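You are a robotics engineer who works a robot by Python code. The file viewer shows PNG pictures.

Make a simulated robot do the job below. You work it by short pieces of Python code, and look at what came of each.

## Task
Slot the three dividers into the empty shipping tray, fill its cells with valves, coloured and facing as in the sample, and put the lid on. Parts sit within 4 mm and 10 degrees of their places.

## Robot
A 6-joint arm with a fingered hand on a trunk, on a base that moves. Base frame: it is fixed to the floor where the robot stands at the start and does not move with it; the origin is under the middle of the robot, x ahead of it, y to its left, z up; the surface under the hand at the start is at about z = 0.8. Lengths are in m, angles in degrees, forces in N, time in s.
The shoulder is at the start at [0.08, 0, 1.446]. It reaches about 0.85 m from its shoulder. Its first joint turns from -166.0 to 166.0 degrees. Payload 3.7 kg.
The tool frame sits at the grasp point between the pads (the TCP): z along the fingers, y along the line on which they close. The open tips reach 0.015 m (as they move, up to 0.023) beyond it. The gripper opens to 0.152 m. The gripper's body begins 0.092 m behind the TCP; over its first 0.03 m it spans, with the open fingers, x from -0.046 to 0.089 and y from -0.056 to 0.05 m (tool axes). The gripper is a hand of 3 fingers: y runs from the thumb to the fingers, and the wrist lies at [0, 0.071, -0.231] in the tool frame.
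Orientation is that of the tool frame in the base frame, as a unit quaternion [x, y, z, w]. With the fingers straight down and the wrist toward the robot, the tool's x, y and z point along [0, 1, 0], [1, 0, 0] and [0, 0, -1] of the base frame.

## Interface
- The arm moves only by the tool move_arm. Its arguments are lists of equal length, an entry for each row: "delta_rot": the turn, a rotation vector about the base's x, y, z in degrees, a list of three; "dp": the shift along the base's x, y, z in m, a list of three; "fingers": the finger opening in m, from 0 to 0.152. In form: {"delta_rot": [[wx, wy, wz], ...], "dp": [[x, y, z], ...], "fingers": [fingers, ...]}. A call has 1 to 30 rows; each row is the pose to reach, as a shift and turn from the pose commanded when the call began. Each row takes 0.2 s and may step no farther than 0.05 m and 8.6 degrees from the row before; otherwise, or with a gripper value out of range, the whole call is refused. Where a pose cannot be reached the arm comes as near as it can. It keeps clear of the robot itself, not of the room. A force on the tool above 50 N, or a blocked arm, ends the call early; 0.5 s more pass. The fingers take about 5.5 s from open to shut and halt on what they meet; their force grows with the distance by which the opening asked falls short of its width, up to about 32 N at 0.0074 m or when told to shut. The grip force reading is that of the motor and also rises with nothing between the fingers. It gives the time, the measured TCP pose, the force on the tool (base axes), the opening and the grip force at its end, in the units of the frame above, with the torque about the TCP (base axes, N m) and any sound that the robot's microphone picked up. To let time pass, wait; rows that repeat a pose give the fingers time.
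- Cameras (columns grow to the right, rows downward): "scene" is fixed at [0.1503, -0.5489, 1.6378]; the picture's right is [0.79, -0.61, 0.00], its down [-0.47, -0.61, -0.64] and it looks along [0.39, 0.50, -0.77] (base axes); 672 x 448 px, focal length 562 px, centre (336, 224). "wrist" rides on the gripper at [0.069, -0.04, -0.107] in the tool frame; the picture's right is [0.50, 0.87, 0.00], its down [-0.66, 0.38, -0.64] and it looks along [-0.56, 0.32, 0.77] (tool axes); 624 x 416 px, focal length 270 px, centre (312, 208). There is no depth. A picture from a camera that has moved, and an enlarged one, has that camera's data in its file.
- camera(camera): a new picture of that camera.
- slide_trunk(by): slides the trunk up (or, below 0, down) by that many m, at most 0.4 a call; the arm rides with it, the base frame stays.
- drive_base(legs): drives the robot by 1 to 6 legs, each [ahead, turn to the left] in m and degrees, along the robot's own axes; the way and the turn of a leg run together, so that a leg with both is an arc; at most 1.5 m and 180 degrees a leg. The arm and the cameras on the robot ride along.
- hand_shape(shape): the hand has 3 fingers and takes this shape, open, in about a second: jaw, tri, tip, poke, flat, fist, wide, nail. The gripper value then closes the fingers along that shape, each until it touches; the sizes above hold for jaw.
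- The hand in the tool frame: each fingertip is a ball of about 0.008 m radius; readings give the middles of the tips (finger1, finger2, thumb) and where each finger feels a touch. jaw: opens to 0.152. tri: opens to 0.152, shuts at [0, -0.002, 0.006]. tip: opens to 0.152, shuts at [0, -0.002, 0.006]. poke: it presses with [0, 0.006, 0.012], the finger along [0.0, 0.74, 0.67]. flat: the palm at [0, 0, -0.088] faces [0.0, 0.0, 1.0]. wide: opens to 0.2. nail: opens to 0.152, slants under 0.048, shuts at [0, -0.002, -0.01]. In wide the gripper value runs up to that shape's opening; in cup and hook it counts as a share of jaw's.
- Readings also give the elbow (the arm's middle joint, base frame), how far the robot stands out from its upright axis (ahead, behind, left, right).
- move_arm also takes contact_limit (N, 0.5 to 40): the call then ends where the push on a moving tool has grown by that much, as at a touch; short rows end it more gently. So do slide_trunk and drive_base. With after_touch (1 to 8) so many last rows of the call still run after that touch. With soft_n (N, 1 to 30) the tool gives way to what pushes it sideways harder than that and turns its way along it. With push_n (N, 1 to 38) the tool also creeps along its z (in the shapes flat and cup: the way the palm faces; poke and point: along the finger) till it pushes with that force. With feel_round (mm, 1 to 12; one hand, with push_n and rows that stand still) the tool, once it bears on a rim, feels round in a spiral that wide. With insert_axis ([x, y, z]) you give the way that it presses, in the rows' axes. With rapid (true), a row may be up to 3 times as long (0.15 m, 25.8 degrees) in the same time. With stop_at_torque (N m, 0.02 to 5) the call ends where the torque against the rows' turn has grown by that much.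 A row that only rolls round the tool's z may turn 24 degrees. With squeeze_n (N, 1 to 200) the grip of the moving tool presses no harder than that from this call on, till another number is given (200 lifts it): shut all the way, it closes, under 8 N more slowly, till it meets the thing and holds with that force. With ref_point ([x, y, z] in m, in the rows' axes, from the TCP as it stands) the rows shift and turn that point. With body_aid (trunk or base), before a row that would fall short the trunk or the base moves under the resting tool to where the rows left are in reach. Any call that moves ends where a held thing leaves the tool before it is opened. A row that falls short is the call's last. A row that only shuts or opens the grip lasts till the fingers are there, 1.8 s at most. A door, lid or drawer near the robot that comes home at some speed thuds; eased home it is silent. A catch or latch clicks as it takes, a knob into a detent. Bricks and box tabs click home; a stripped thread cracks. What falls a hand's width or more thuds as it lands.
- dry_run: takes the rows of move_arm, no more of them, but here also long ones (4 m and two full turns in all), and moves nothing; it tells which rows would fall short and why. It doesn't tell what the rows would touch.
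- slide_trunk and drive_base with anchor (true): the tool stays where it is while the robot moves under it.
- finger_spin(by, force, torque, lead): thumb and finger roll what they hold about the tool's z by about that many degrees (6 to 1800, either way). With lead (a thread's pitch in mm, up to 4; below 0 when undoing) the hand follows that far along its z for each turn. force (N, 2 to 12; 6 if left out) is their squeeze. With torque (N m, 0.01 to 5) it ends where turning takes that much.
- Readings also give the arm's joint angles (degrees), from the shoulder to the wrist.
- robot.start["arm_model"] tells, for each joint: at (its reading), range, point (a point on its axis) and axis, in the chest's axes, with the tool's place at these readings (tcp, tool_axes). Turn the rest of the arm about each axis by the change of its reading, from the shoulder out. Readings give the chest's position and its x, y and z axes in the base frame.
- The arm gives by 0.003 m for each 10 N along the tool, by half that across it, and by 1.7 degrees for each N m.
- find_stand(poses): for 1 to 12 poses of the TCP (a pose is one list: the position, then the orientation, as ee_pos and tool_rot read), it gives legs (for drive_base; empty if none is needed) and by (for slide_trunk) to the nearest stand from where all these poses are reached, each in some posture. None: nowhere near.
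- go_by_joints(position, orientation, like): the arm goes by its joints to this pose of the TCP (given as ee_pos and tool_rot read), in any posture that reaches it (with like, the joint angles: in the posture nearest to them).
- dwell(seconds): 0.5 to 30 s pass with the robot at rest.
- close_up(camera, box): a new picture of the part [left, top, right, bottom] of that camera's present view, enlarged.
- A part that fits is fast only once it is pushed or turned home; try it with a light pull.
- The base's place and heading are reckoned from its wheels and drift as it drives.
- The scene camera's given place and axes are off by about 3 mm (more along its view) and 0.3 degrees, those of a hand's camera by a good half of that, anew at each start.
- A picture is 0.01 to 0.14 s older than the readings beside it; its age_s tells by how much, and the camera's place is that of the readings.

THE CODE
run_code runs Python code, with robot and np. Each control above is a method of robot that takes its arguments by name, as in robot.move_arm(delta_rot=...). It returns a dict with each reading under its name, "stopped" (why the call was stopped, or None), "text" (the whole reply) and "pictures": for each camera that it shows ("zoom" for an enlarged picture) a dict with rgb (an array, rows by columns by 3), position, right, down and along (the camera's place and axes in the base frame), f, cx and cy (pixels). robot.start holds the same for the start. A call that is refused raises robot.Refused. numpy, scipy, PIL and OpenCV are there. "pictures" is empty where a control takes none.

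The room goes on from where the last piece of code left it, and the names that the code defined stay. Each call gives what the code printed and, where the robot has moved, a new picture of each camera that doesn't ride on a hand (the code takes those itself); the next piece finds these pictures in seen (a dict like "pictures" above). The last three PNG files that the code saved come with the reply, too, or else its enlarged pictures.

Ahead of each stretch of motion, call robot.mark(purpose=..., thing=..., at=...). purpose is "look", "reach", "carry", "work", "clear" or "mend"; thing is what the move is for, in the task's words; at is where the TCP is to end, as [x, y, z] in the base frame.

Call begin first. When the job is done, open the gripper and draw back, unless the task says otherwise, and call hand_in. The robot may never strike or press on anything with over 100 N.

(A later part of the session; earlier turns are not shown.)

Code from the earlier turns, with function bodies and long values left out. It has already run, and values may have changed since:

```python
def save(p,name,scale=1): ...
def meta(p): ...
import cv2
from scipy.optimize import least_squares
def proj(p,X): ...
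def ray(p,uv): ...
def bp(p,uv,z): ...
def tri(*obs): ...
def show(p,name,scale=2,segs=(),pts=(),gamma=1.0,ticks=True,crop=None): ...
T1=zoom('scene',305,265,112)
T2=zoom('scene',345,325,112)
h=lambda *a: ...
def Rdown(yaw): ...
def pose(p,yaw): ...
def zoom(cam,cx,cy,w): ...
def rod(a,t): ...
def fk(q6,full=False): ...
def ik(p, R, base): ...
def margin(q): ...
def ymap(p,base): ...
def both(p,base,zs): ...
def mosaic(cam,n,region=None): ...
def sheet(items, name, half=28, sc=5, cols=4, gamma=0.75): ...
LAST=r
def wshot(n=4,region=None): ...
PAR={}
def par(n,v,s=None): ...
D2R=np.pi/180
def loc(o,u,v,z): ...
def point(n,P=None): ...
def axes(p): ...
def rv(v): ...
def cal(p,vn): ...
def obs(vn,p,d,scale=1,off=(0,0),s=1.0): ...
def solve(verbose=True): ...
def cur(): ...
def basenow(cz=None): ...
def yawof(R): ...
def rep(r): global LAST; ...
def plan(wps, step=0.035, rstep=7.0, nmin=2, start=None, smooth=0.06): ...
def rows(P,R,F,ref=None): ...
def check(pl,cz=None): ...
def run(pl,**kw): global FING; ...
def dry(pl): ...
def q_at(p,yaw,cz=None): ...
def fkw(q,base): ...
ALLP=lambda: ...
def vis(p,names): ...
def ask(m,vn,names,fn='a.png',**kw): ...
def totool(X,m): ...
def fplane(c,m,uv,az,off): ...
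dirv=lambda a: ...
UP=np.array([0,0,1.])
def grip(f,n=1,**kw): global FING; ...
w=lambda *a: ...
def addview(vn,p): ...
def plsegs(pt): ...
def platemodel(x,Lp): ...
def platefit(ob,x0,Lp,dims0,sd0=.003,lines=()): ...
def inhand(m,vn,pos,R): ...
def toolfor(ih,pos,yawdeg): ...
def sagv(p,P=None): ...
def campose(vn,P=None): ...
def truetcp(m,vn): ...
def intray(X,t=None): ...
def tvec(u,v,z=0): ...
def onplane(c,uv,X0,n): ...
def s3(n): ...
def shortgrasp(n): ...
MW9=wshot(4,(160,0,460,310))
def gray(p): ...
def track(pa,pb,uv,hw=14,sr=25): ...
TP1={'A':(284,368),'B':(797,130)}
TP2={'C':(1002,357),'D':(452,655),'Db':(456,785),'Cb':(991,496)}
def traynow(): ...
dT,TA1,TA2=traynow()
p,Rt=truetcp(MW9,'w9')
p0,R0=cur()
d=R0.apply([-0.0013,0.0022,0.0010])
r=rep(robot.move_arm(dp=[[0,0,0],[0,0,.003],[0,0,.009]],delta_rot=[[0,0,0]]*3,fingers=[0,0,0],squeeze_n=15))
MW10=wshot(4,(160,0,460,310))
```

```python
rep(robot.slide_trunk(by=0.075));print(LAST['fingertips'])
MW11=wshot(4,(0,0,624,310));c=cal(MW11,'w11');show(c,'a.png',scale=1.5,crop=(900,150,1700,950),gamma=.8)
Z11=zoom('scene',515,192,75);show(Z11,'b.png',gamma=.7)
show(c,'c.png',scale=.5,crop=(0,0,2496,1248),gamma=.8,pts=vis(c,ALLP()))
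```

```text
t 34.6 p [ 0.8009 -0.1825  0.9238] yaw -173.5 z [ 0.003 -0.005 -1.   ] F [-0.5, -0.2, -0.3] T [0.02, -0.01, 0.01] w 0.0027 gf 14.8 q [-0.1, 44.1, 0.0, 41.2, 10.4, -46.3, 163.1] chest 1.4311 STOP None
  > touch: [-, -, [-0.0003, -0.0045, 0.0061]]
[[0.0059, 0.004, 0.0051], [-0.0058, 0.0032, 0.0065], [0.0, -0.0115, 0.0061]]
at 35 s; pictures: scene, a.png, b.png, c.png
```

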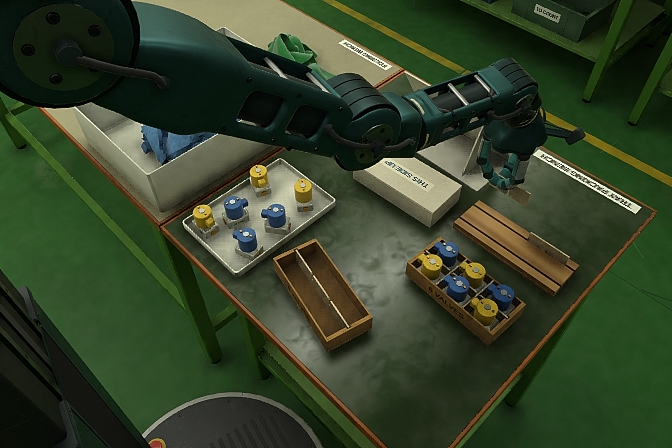

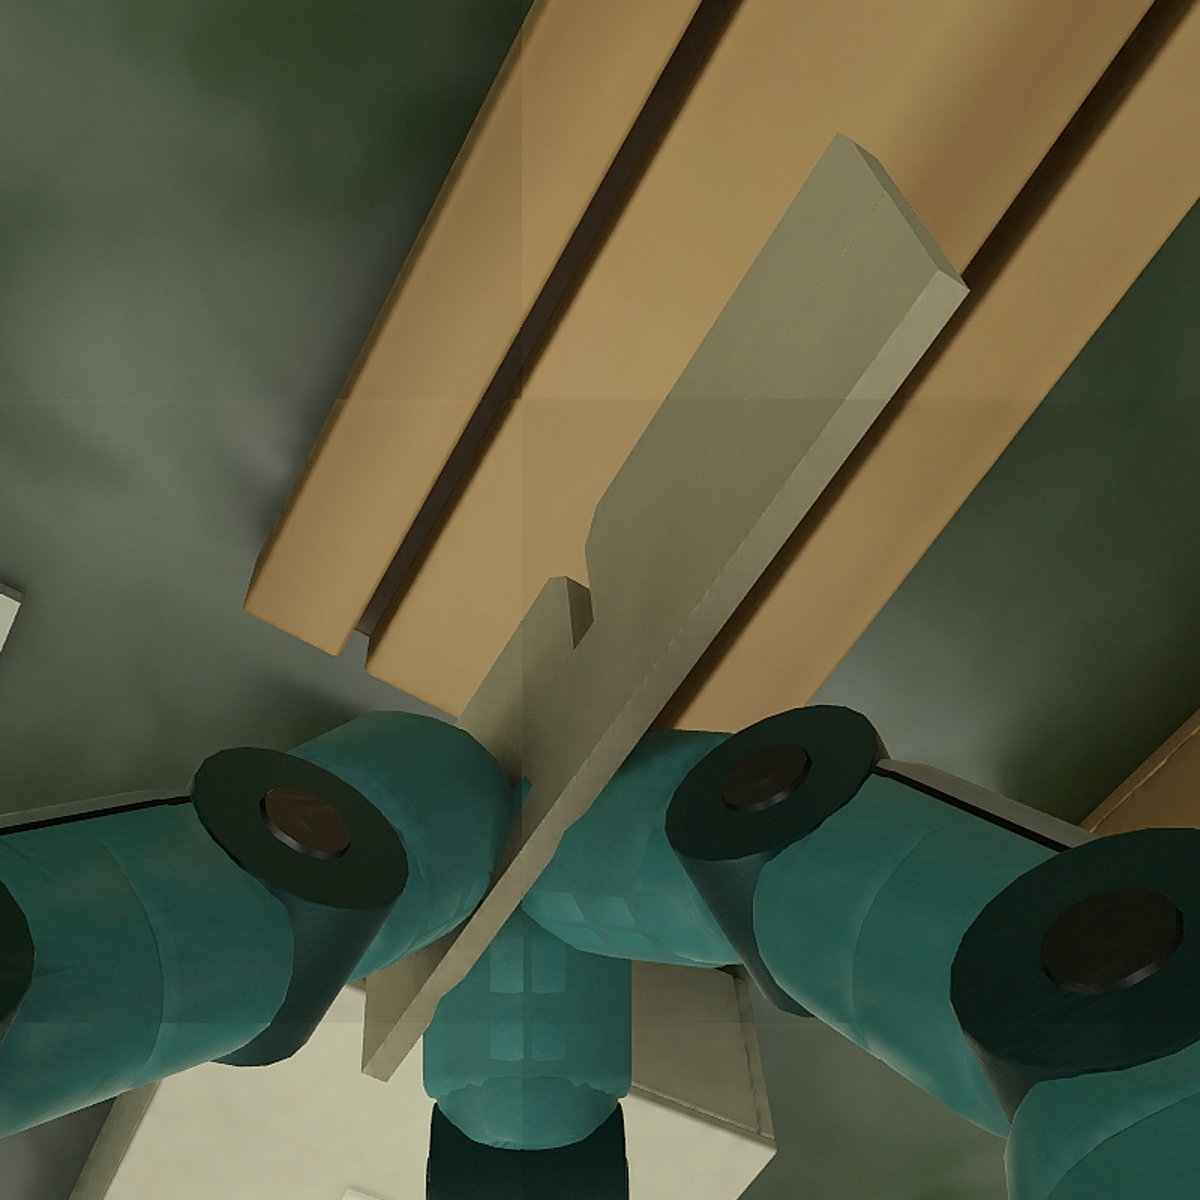

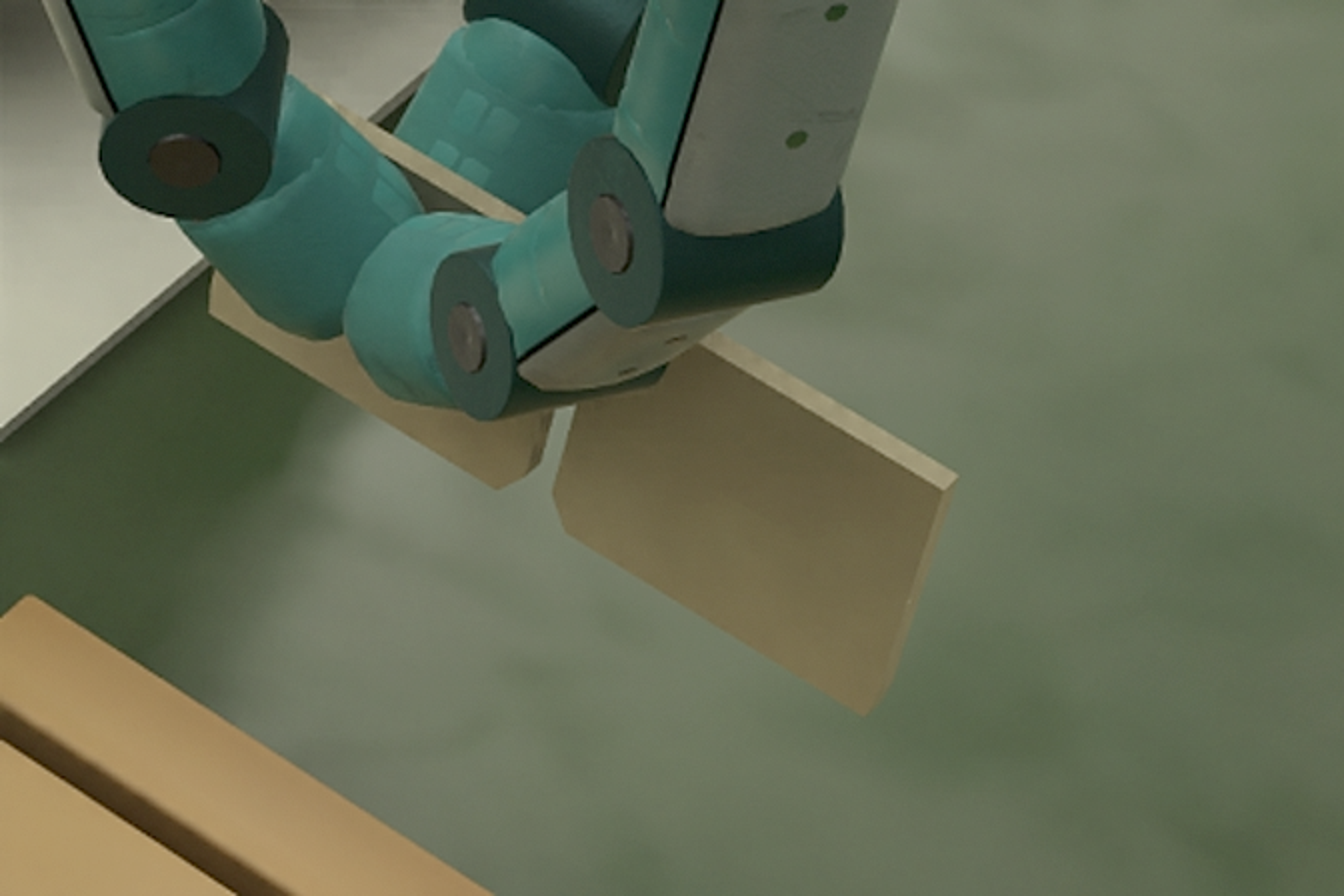

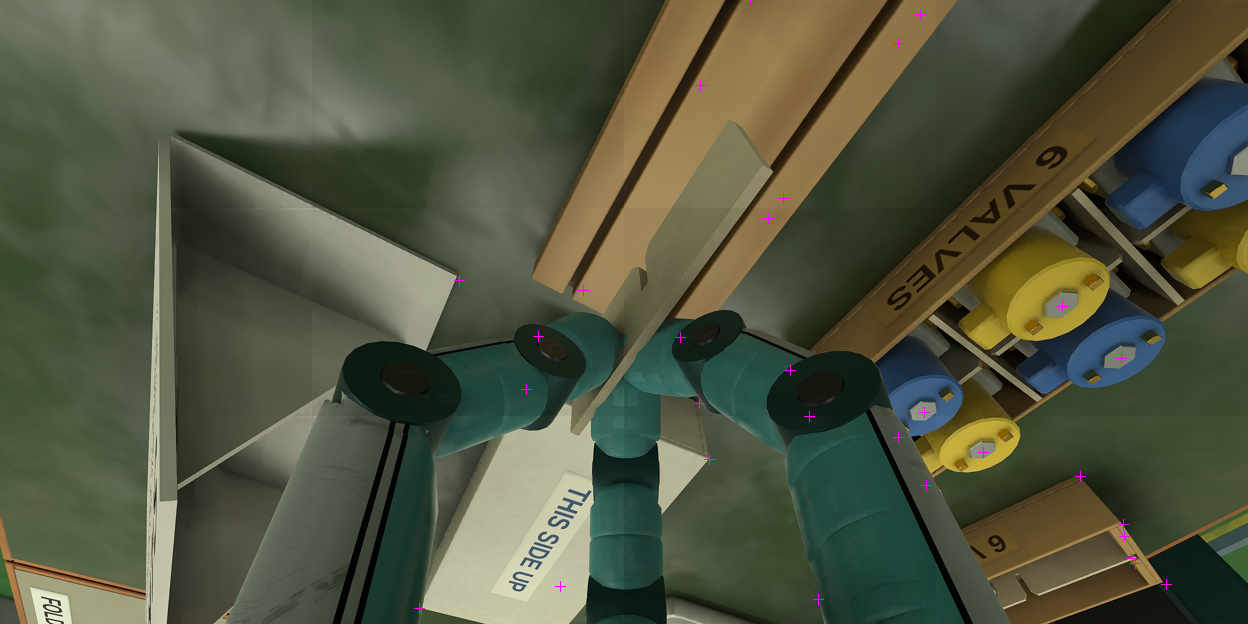

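```python
def platemodel(x,Lp):
    R=rv([0,0,x[3]])@rv([0,x[4],0])@rv([x[5],0,0]);H,cx_,cz_,t,ex=x[6:11]
    def pt(k):
        kind,sa,sb=k
        a,z={'top':(Lp/2,0),'cu':(Lp/2+ex,-H+cz_),'cl':(Lp/2-cx_,-H),'no':(PAR['dd'][2]+PAR['dd'][3]/2,0),'ni':(PAR['dd'][2]-PAR['dd'][3]/2,0),'bm':(.0041,-H)}[kind]
        return x[:3]+R@[sa*a,-sb*t/2,z]
    return pt,R
def hexfind(c,X,yaw0=None):
    # centre of the bright grey hexagon near X: rectify onto its plane and match a hexagon
    n=121;s=0.0002;gx=(np.arange(n)-n//2)*s
    G=np.stack(np.meshgrid(gx,gx),-1);Wd=np.concatenate([G+X[:2],np.full((n,n,1),X[2])],-1)
    uv=(proj(c,Wd)-0.5).astype(np.float32);im=cv2.remap(np.asarray(c['rgb']).astype(np.uint8),uv[...,0],uv[...,1],cv2.INTER_LINEAR).astype(float)
    ref=np.median(im[n//2-8:n//2+9,n//2-8:n//2+9].reshape(-1,3),0)
    ch=im/(im.sum(-1,keepdims=True)+1e-6);m=((np.abs(ch-ref/ref.sum()).sum(-1)<.07)&(np.abs(im.sum(-1)/ref.sum()-1)<.13)).astype(np.uint8)
    m=cv2.morphologyEx(m,cv2.MORPH_OPEN,np.ones((5,5),np.uint8));_,lab=cv2.connectedComponents(m);m=lab==lab[n//2,n//2]
    return proj(c,Wd[m].mean(0)),m.sum()*s*s*1e6
def autohex(m,vn,names,fn=None,s=1.3):
    c=cal(m,vn);d={}
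    for n in names:
        uv,a=hexfind(c,point(n));print(n,(uv-proj(c,point(n))).round(1),'area %.0f'%a,end='; ');d[n]=uv
    print()
    if fn:sheet([(n,m,uv) for n,uv in d.items()],fn,half=56,sc=2.5 if False else 3)
    return d
d=autohex(MW11,'w11',['h.0','h.1','h.2','h.3'],'a.png')
obs('w11',MW11,d,s=1.3);obs('w11',MW11,{'lid.D':(708,458),'lid.B':(420,607)},.5,s=1.5)
solve(['he','sag','z0','t','S2','v_w11'])
c=cal(MW11,'w11');cs=cal(Z11,'scene');w=lambda *a:np.array(a)/1.5+(900,150)
WS=[(('top',-1,1),w(939,268)),(('top',-1,-1),w(970,290)),(('top',1,1),w(362,1072)),(('top',1,-1),w(386,1082)),(('cl',-1,1),w(838,131)),(('bm',-1,1),w(596,509)),(('bm',1,1),w(551,577))]
ob=[(c,k,uv) for k,uv in WS]+[(cs,('top',-1,-1),h(944,491)),(cs,('top',-1,1),h(960,476)),(cs,('cl',-1,-1),h(864,716)),(cs,('cl',1,-1),h(209,313)),(cs,('bm',1,-1),h(497,490)),(cs,('bm',-1,-1),h(565,531))]
xS,(ptS,RS)=platefit(ob,[.808,-.2,.923,96.5*D2R,0,0],PAR['dd'][1],np.array([.0342,.002,.003,.0025,0]))
IH=inhand(MW11,'w11',xS[:3],RS);print(IH[0])
# notches of the seated long divider
rim=PAR['z0'][0]+PAR['td'][2];TN=PAR['t']+dT
for zz in (rim-.0005,):
    for p,u in [(TA1,(564,264)),(TA1,(748,535)),(TA1,(776,577)),(TA2,(474,120)),(TA2,(504,163)),(TA2,(717,475))]:print(intray(bp(cal(p,'scene'),h(*u),zz),TN))
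```

```text
h.0 [-1.6 -3.3] area 76; h.1 [-0.7 -3.4] area 79; h.2 [-3.3 -2.4] area 85; h.3 [-2.4 -3.9] area 84; 
rms 0.55 [('w3', 'L.2', array([3.3, 0.6])), ('w9', 'lid.C', array([-1. ,  3.1]))]
he [-0.37  0.21 -3.33 -0.08  0.11 -0.03] +- [0.34 0.85 1.02 0.06 0.08 0.07]
sag [-0.04  5.17 -0.46 -0.46] +- [2.14 4.04 2.38 2.71]
z0 [798.93] +- [1.26]
t [ 444.5  -122.22   82.94] +- [0.51 0.51 0.1 ]
S2 [ 820.1  -303.81   96.73] +- [0.78 0.5  0.15]
v_w11 [-0.11  0.05  0.26  0.01  0.03 -0.01] +- [0.39 0.35 0.39 0.07 0.07 0.07]
pos [ 0.8051 -0.2012  0.9241] ang [95.97  1.35 -2.58] dims [0.0338 0.0005 0.003  0.0026 0.    ] sd [0.09 0.08 0.15] [0.12 0.14 0.23] res [-0.8  0.5 -0.4  0.5 -0.5  0.3  0.4  0.4 -0.1  1.1  0.3 -0.7 -0.6  1.5  0.2  0.5  0.2  0.4  1.2  0.8  0.4 -0.   0.4  0.2  0.6  0.8 -0.1 -0.5  0.
  0.   0. ]
[ 0.0192 -0.0023 -0.0002]
[90.76  0.71 -0.5 ]
[34.06  0.42 -0.5 ]
[25.63  0.32 -0.5 ]
[-25.6   -0.01  -0.5 ]
[-33.75   0.05  -0.5 ]
[-90.37  -0.11  -0.5 ]
at 35 s; pictures: a.png
```

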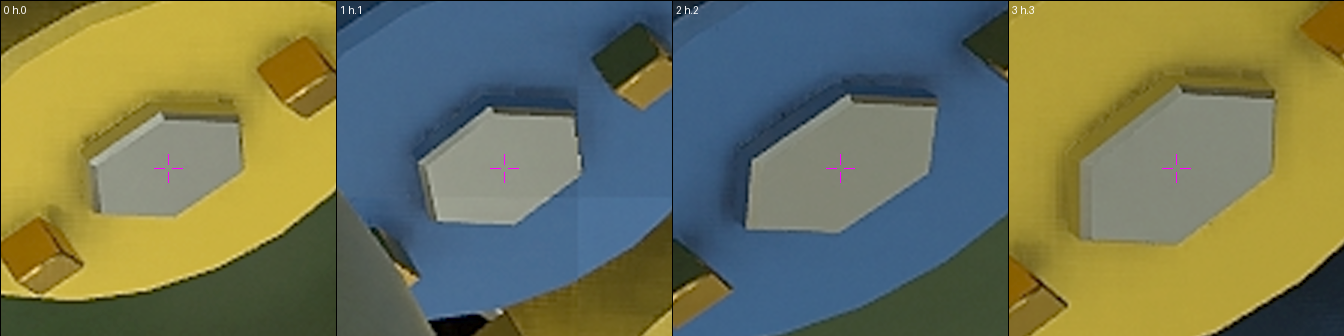

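```python
def tpos(u,v,z,t=None):
    t=TN if t is None else t;a=t[2]/D2R;return np.array([t[0],t[1],PAR['z0'][0]+PAR['td'][2]])+(dirv(a)*u+dirv(a-90)*v+UP*z)/1000
def go(pl,**kw):
    check(pl);ref=cur()
    k=np.unique(np.linspace(0,len(pl[0])-1,min(30,len(pl[0]))).round().astype(int))
    d=robot.dry_run(**rows(pl[0][k],pl[1][k],pl[2][k]))
    if 'every row is in reach' not in d['text']:print(d['text']);raise RuntimeError('not in reach')
    return run(pl,**kw)
g,Rg=toolfor(IH,tpos(-29.7,0,39),TN[2]/D2R+90);g-=sagv(g);print(g,yawof(Rg),Rg.apply([0,0,1]))
robot.mark(purpose='carry',thing='first short divider',at=(g-UP*.032).tolist())
pl=plan([(g+[0.035,-0.004,0.032],Rg,None),(g,None,None)],step=0.03)
go(pl)
MW12=wshot(4,(0,0,624,310));c=cal(MW12,'w12');show(c,'a.png',scale=1.5,crop=(900,150,1700,950),gamma=.8)
Z12=zoom('scene',330,295,100);show(Z12,'b.png',gamma=.7)
show(c,'c.png',scale=.8,crop=(400,0,2100,1248),gamma=.8,pts=vis(c,ALLP()))
```

```text
[ 0.4222 -0.1518  0.8758] -96.52066362737567 [-0.0231 -0.0405 -0.9989]
rows 16 min [   0.  -13.   48.   12. -112.   87.] max [ 14.  41. 116.  40. -50. 161.] maxstep [ 1.  6. 11.  4.  7.  6.] end [  14.  -13.  115.   38. -108.   87.]
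t 38.3 p [ 0.4204 -0.1501  0.8763] yaw -96.5 z [-0.022 -0.043 -0.999] F [0.1, -0.4, 1.3] T [-0.03, 0.02, 0.0] w 0.0027 gf 14.7 q [13.8, -13.1, 0.0, 115.0, 38.1, -108.1, 87.5] chest 1.431 STOP None
  > touch: [-, -, [-0.0002, -0.0044, 0.0063]]
  > joints allow a turn about the tool's z of: [40.0, -10.0]
at 38 s; pictures: scene, a.png, b.png, c.png
```

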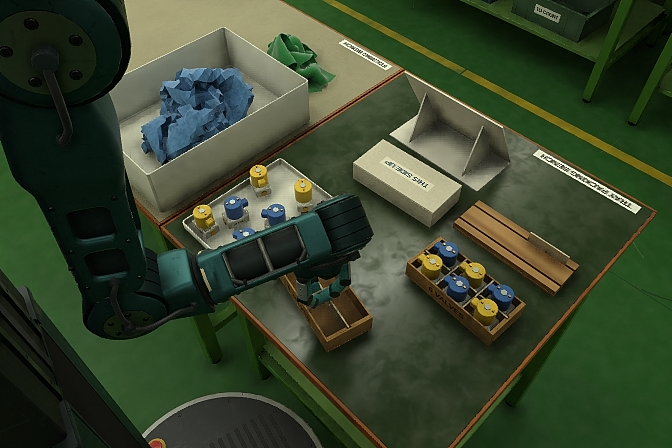

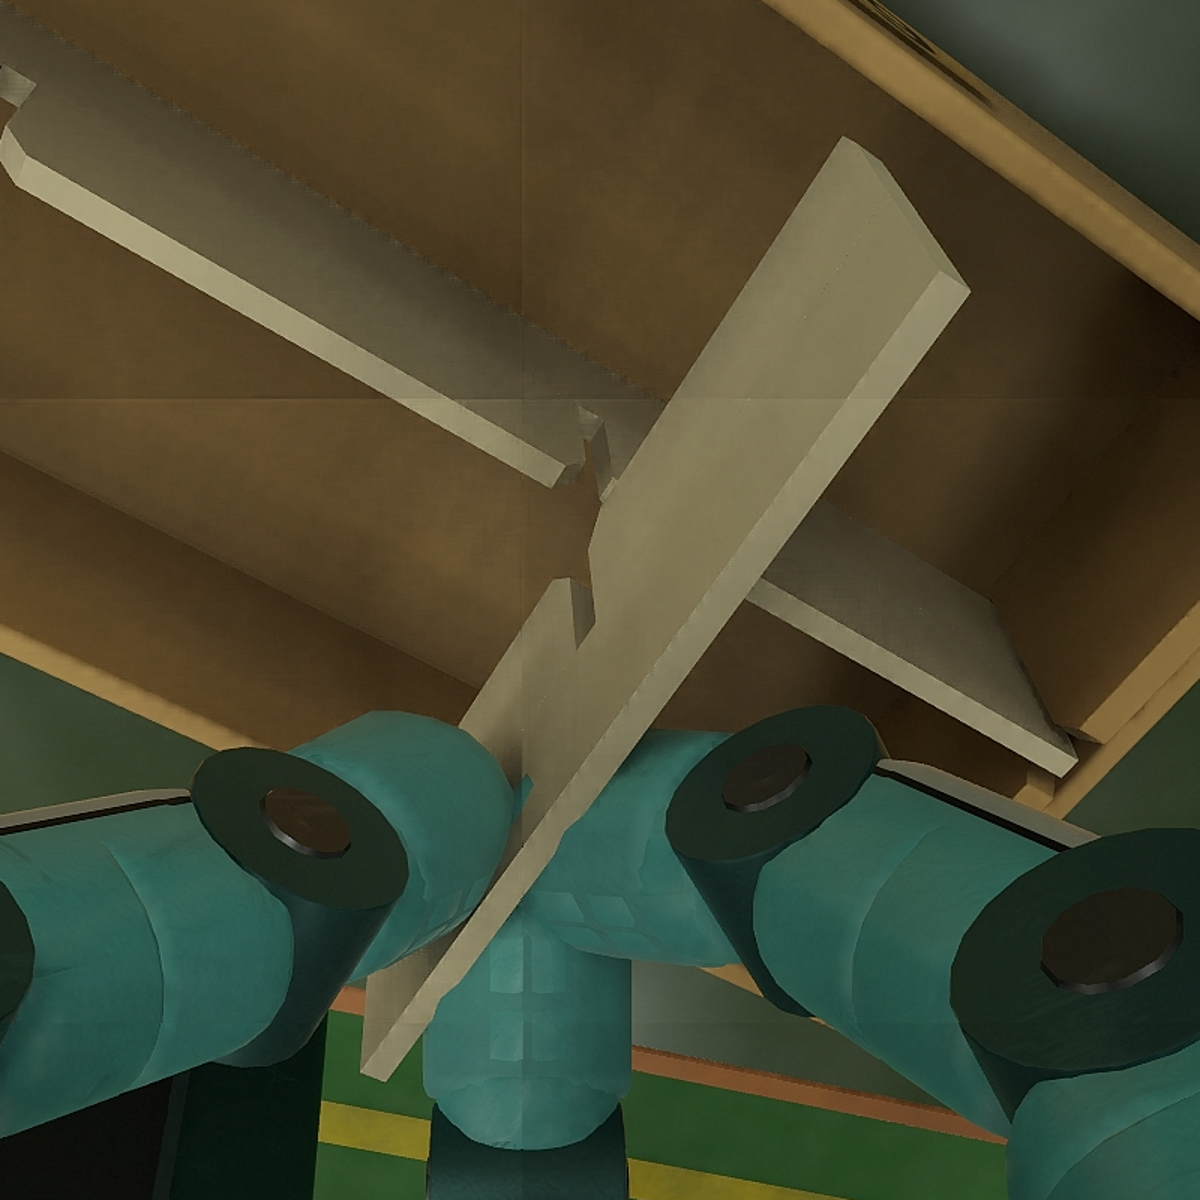

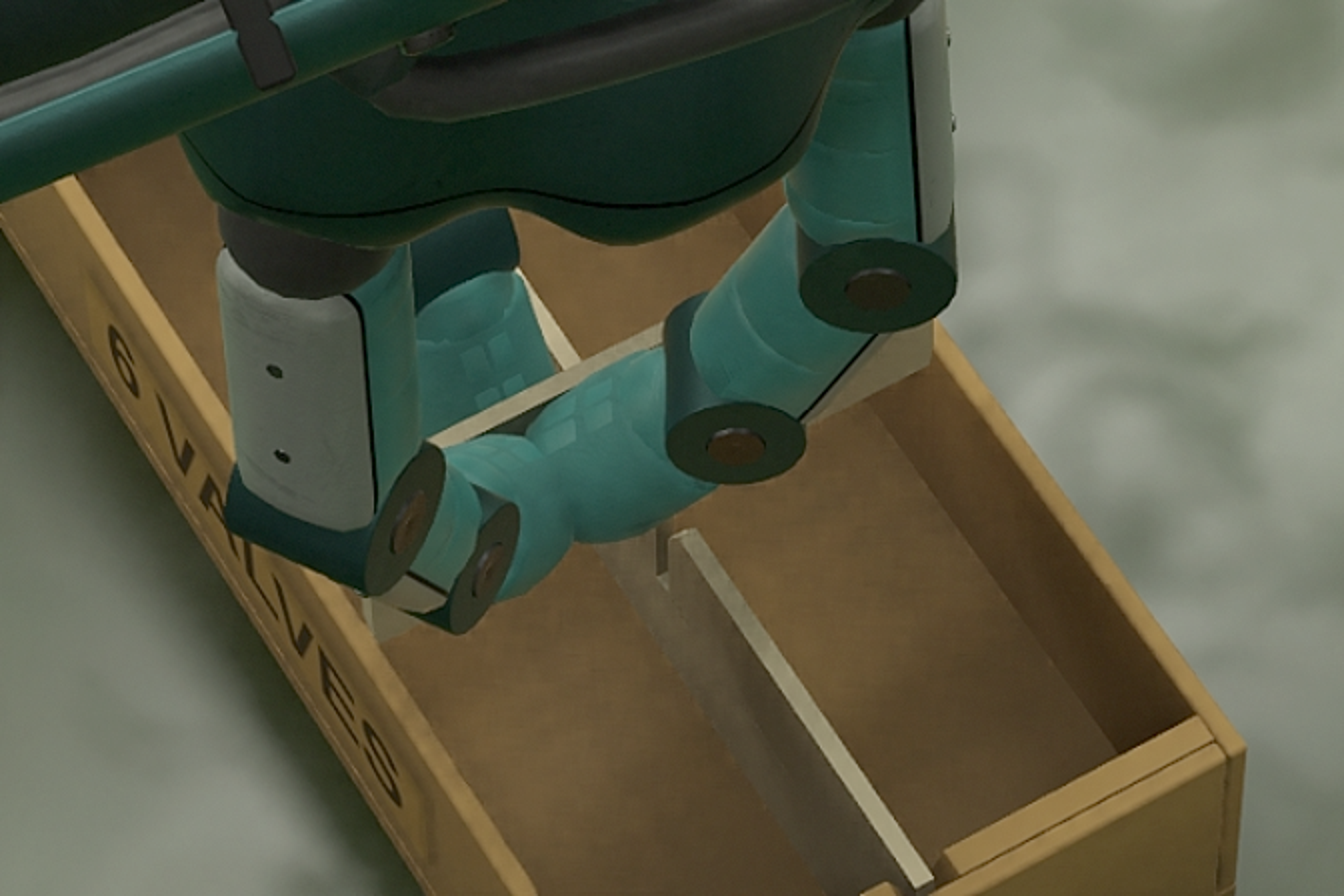

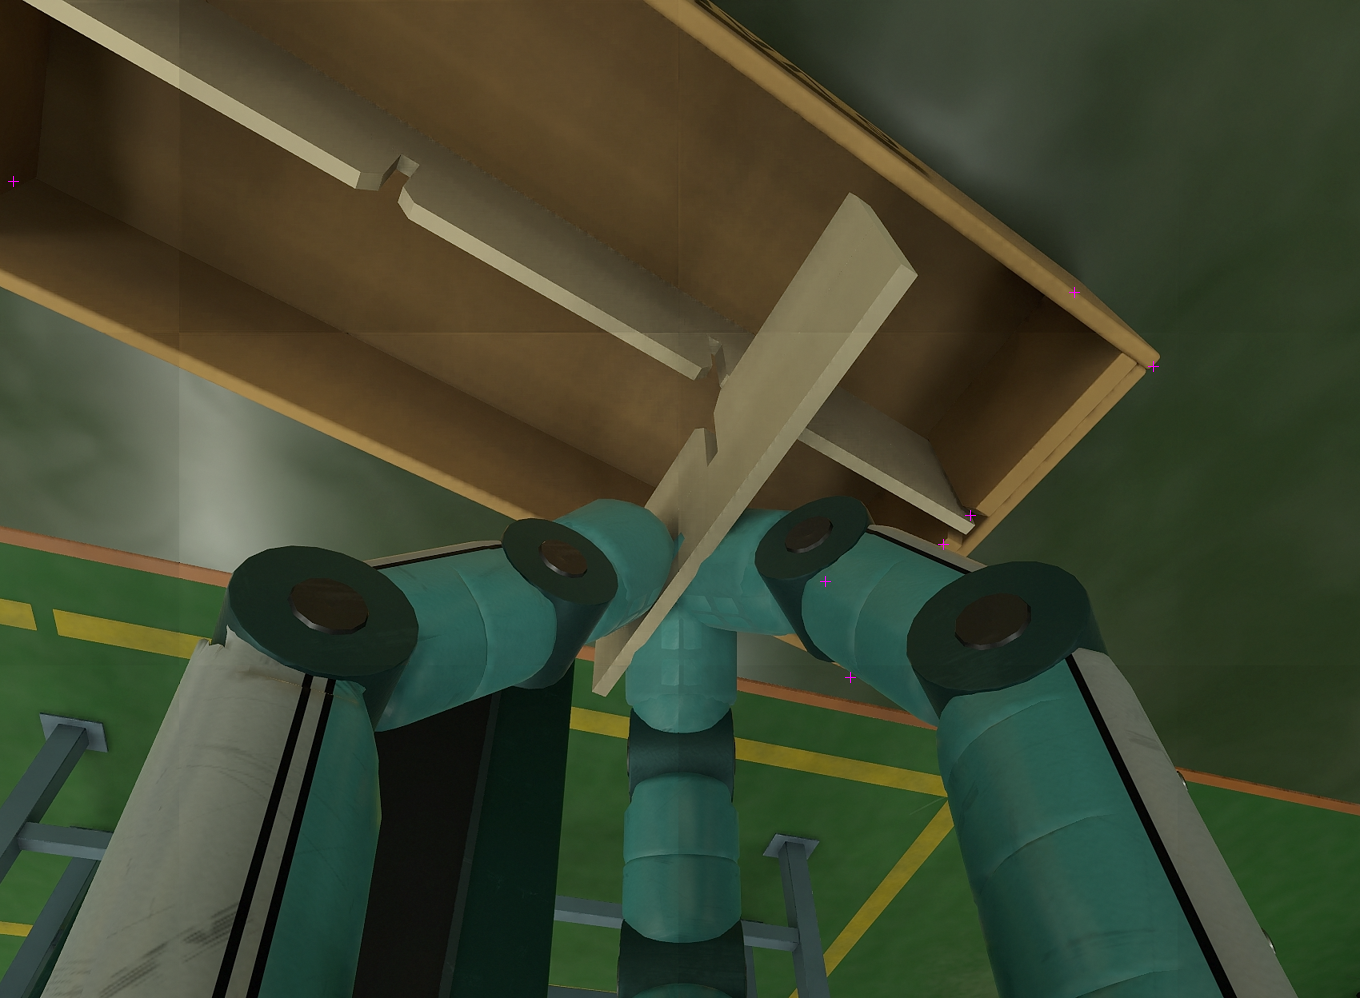

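```python
_point=point
def point(n,P=None):
    P=P or PAR;o,k=n.split('.')
    if o[0]=='M':
        LL,SL,nn,nm,zd=P['dd'];return loc(P[o],[LL/2,nn+nm/2,nn-nm/2,-nn+nm/2,-nn-nm/2,-LL/2][int(k)],0,P['z0'][0]+P['mz'][0])
    return _point(n,P)
def trayepoch(name,a,b,guess):
    par(name,guess,1)
    for pa,pb,D in((T1,a,TP1),(T2,b,TP2)):
        for k,uv in D.items():
            u2,q=track(pa,pb,h(*uv))
            if q>.85:obs('scene',pb,{name+'.'+k:u2})
trayepoch('t2',TA1,TA2,TN);par('M',TN,1);par('mz',.037,.002)
obs('scene',TA1,{'M.0':(564,264),'M.1':(748,535),'M.2':(776,577),'t2.Ag':(540,286),'t2.Bg':(592,264)},2);obs('scene',TA2,{'M.3':(474,120),'M.4':(504,163),'M.5':(717,475),'t2.Dg':(686,475),'t2.Cg':(735,448)},2)
obs('w12',MW12,{'M.2':(23,172),'M.3':(559,476),'M.5':(1069,769),'t2.Cg':(1081,733),'t2.Dg':(1028,786)},1.5,(900,150))
obs('w12',MW12,{'M.1':(358,180),'t2.C':(1161,359)},.8,(400,0))
solve(['he','sag','z0','t','t2','M','mz','td','v_w12'])
TN=PAR['t2']
c=cal(MW12,'w12');cs=cal(Z12,'scene')
WS=[(('top',-1,1),w(940,270)),(('top',-1,-1),w(971,292)),(('top',1,1),w(361,1072)),(('top',1,-1),w(385,1082)),(('cl',-1,1),w(843,134)),(('bm',-1,1),w(599,511)),(('bm',1,1),w(554,579))]
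ob=[(c,k,uv) for k,uv in WS]+[(cs,('cl',-1,-1),h(933,364)),(cs,('cl',1,-1),h(376,643))]
xS,(ptS,RS)=platefit(ob,[*tpos(-30,0,39),173*D2R,0,0],PAR['dd'][1],xS[6:],sd0=.0002)
for k in [('cl',1,0),('cl',-1,0),('bm',0,0),('top',1,0),('top',-1,0),('top',0,0)]:print(k,intray(ptS(k),TN))
print('notch',intray((point('M.3')+point('M.4'))/2,TN),intray((point('M.1')+point('M.2'))/2,TN))
p,Rt=truetcp(MW12,'w12');print([intray(p+Rt.apply(t),TN) for t in LAST['fingertips']])
```

```text
rms 0.56 [('w3', 'L.2', array([3.8, 0.6])), ('w9', 'lid.C', array([-1.,  3.]))]
he [-0.36  0.2  -3.09 -0.07  0.09 -0.03] +- [0.33 0.82 0.99 0.06 0.07 0.07]
sag [ 1.85  5.88  0.2  -0.85] +- [1.8  4.11 2.33 2.72]
z0 [799.3] +- [1.22]
t [ 444.99 -122.06   82.91] +- [0.46 0.43 0.09]
t2 [ 445.69 -122.01   82.93] +- [0.47 0.45 0.11]
M [ 445.97 -122.03   82.66] +- [0.46 0.44 0.11]
mz [37.33] +- [0.33]
td [189.82  86.38  37.56 176.54   7.97] +- [0.47 0.24 0.27 0.44 0.13]
v_w12 [-0.54 -0.15 -0.38  0.01  0.02  0.03] +- [0.4  0.35 0.4  0.07 0.08 0.07]
pos [ 0.4398 -0.1513  0.8766] ang [172.7   -0.34   0.76] dims [0.0339 0.0003 0.003  0.0026 0.    ] sd [0.1  0.12 0.19] [0.12 0.18 0.27] res [-0.2 -0.1  0.1  0.  -0.3 -0.4  0.6 -0.2  0.4  0.5  0.5 -1.  -0.5  1.1 -0.7 -0.2  0.1 -0.2  0.5 -1.   0.  -0.   0. ]
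('cl', 1, 0) [-30.09 -41.96   6.09]
('cl', -1, 0) [-30.4   37.     5.62]
('bm', 0, 0) [-30.24  -2.48   5.85]
('top', 1, 0) [-29.64 -42.01  39.96]
('top', -1, 0) [-29.95  37.46  39.48]
('top', 0, 0) [-29.8   -2.27  39.72]
notch [-29.84   0.14  -0.23] [29.86  0.42 -0.23]
[array([-34.06, -16.05,  33.88]), array([-34.75, -28.07,  32.52]), array([-19.99, -22.42,  32.15])]
at 38 s; pictures: none, as the robot has not moved
```

```python
p0,R0=cur()
pl=plan([(p0+tvec(.2,2.45,-2.5),None,None),(p0+tvec(.2,2.45,-28.5),None,None)],step=0.004)
run(pl,contact_limit=3);print(LAST['fingertips'])
MW13=wshot(4,(160,0,460,310));c=cal(MW13,'w13');show(c,'a.png',scale=1.2,crop=(900,150,1700,950),gamma=.8)
Z13=zoom('scene',330,295,100);show(Z13,'b.png',gamma=.7,scale=1.5)
```

```text
t 40.5 p [ 0.4246 -0.1507  0.848 ] yaw -96.5 z [-0.023 -0.045 -0.999] F [-0.5, 0.3, 0.2] T [0.0, 0.0, -0.03] w 0.0027 gf 14.7 q [13.6, -12.8, 0.0, 108.5, 37.1, -103.2, 83.8] chest 1.431 STOP None
  > touch: [-, -, [-0.0006, -0.0049, 0.0061]]
  > joints allow a turn about the tool's z of: [40.0, -20.0]
[[0.0062, 0.0027, 0.0049], [-0.0058, 0.0032, 0.0065], [0.0, -0.0115, 0.0061]]
at 41 s; pictures: scene, a.png, b.png
```

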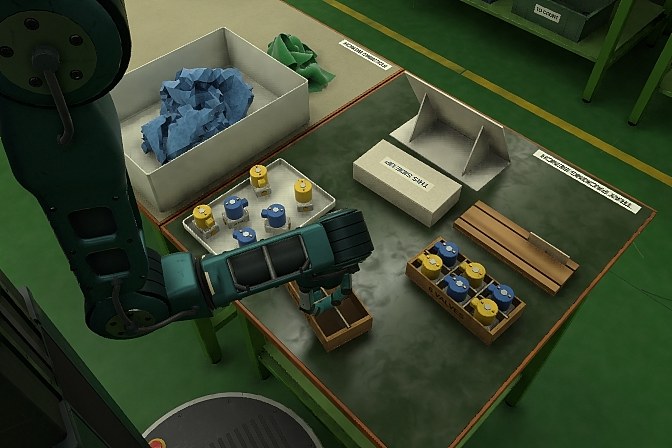

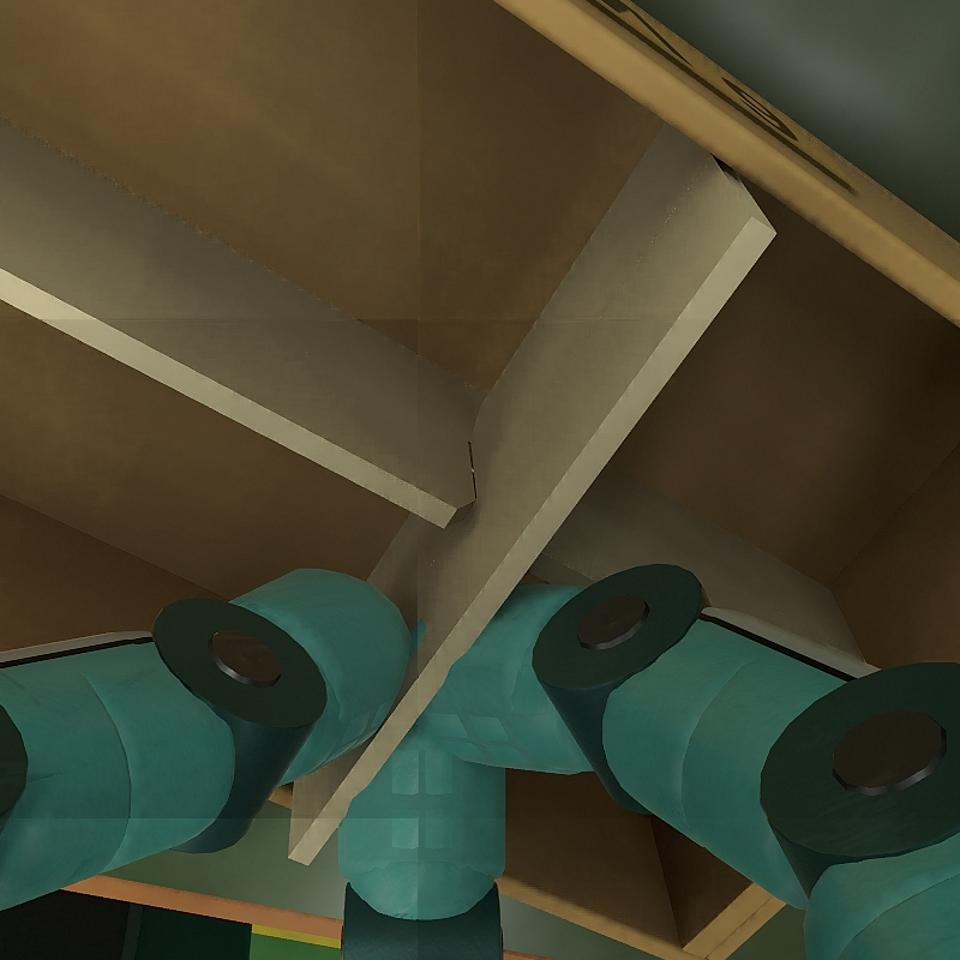

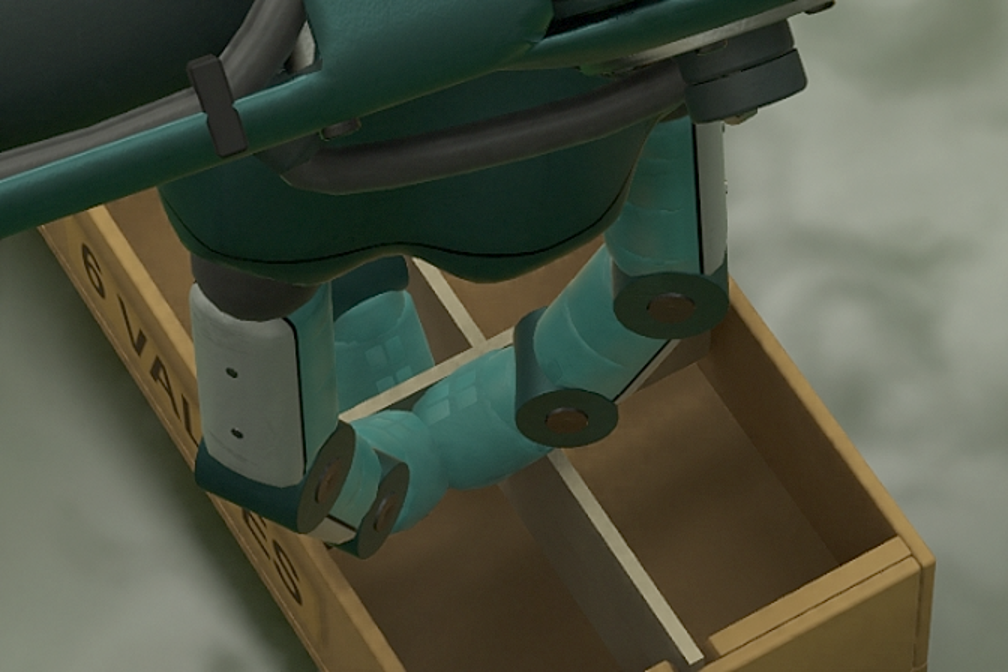

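```python
p0,R0=cur()
robot.mark(purpose='clear',thing='first short divider',at=(p0+UP*.03).tolist())
grip(0.010)
MW14=wshot(4,(160,0,460,310));c=cal(MW14,'w14');show(c,'a.png',scale=1.2,crop=(900,150,1700,950),gamma=.8)
Z13=zoom('scene',330,295,100);show(Z13,'b.png',gamma=.7,scale=1.5)
```

```text
t 41.8 p [ 0.4248 -0.1507  0.8483] yaw -96.5 z [-0.025 -0.045 -0.999] F [-0.3, 0.8, 0.0] T [-0.03, 0.01, 0.01] w 0.0119 gf 0.1 q [13.6, -12.8, 0.0, 108.6, 37.1, -103.2, 83.8] chest 1.431 STOP None
  > mean force: [0.12, 0.11, 0.01]
  > joints allow a turn about the tool's z of: [40.0, -20.0]
tips [[0.0108, 0.0058, 0.0058], [-0.0104, 0.0054, 0.0062], [-0.0003, -0.0129, 0.0064]]
at 42 s; pictures: scene, a.png, b.png
```

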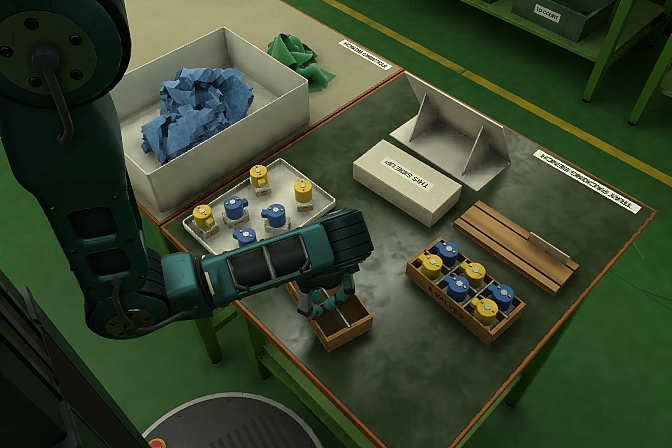

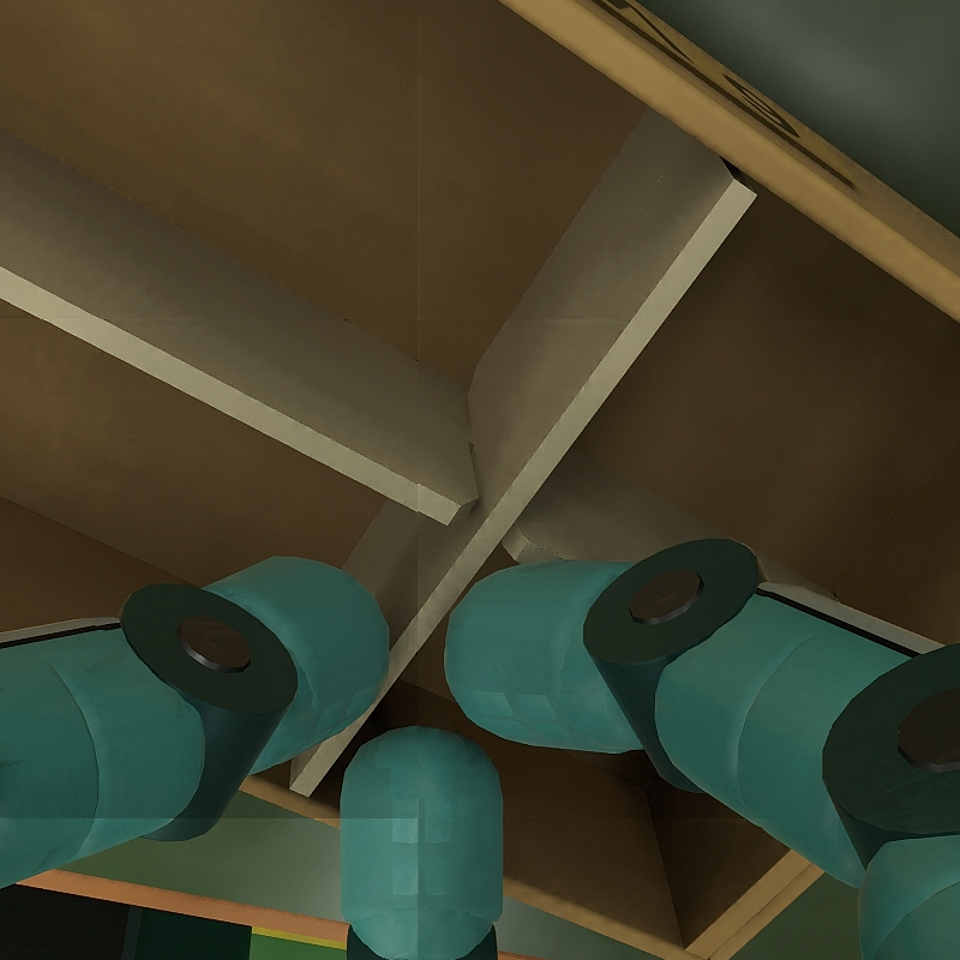

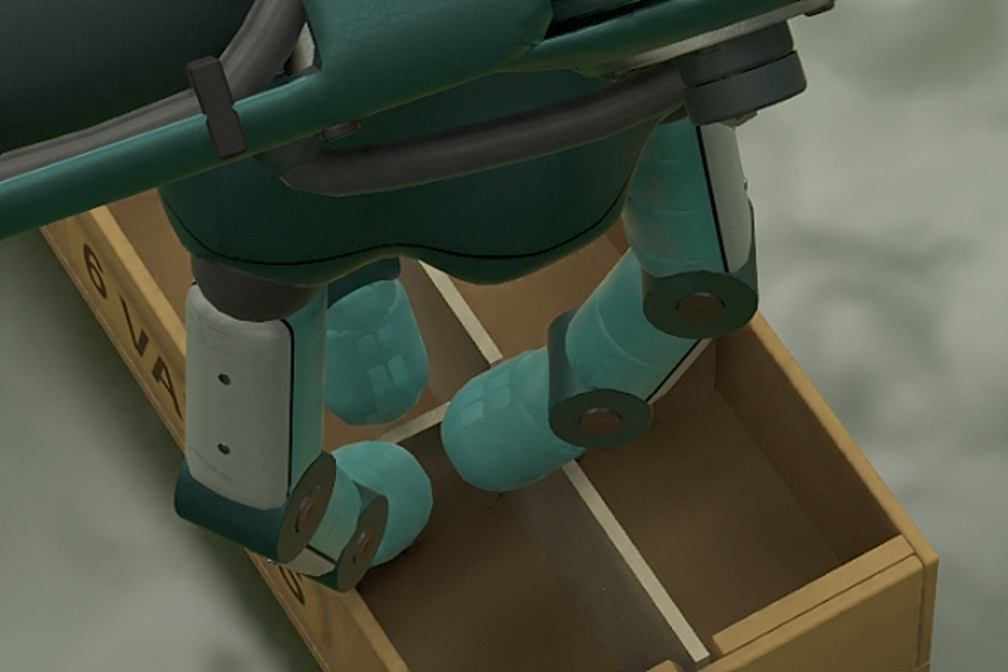

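```python
def shortgrasp(n):
    a=PAR[n][2]/D2R;g=s3(n)+0.0205*dirv(a)+0.003*dirv(a+90)+UP*(0.0062-0.0057);return g-sagv(g),Rdown(a+90)
g,Rg=shortgrasp('S2');print(g,q_at(g,yawof(Rg),1.301))
p0,R0=cur()
robot.mark(purpose='reach',thing='second short divider',at=g.tolist())
pl=plan([(p0+UP*.022,None,None),(p0+[.06,-.02,.06],Rdown(-110),0.02),(g+UP*.13,Rg,0.028)],step=0.03)
go(pl)
rep(robot.slide_trunk(by=-0.13));print(LAST['fingertips'])
MW15=wshot(4,(160,0,460,310));c=cal(MW15,'w15');show(c,'a.png',scale=1,crop=(624,200,1872,1200),gamma=.8,pts=vis(c,['S2.0','S2.1']))
dT,TB1,TB2=traynow();show(TB1,'b.png',gamma=.7);show(TB2,'c.png',gamma=.7)
```

```text
[ 0.8147 -0.2838  0.8399] [ 10.  54.  30.  20. -49. 149.]
rows 17 min [  10.  -13.   30.   20. -107.   85.] max [ 16.  54. 115.  42. -49. 149.] maxstep [ 1.  7. 13.  3.  8.  6.] end [ 10.  54.  30.  20. -49. 149.]
t 45.7 p [ 0.8149 -0.2839  0.9699] yaw -173.4 z [ 0.  0. -1.] F [-0.4, -0.1, -0.1] T [0.01, -0.01, -0.01] w 0.0275 gf 0.0 q [10.3, 54.5, 0.0, 29.7, 19.5, -48.2, 148.9] chest 1.431 STOP None
  > joints allow a turn about the tool's z of: [10.0, -10.0]
t 47.9 p [ 0.8153 -0.2826  0.8401] yaw -173.4 z [ 0.001 -0.001 -1.   ] F [-0.3, -0.3, 0.9] T [0.01, -0.01, 0.01] w 0.0275 gf 0.1 q [10.4, 54.0, 0.0, 31.0, 19.4, -48.9, 149.0] chest 1.3008 STOP None
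[[0.0193, 0.0104, 0.0064], [-0.0196, 0.0104, 0.0057], [0.0, -0.022, 0.0062]]
A [ 0.99 -0.36] 0.99; B [1.03 0.1 ] 0.98; D [ 2.11 -0.41] 0.98; 
tray shift [ 1.56 -0.16] 0.33
at 48 s; pictures: scene, a.png, b.png, c.png
```

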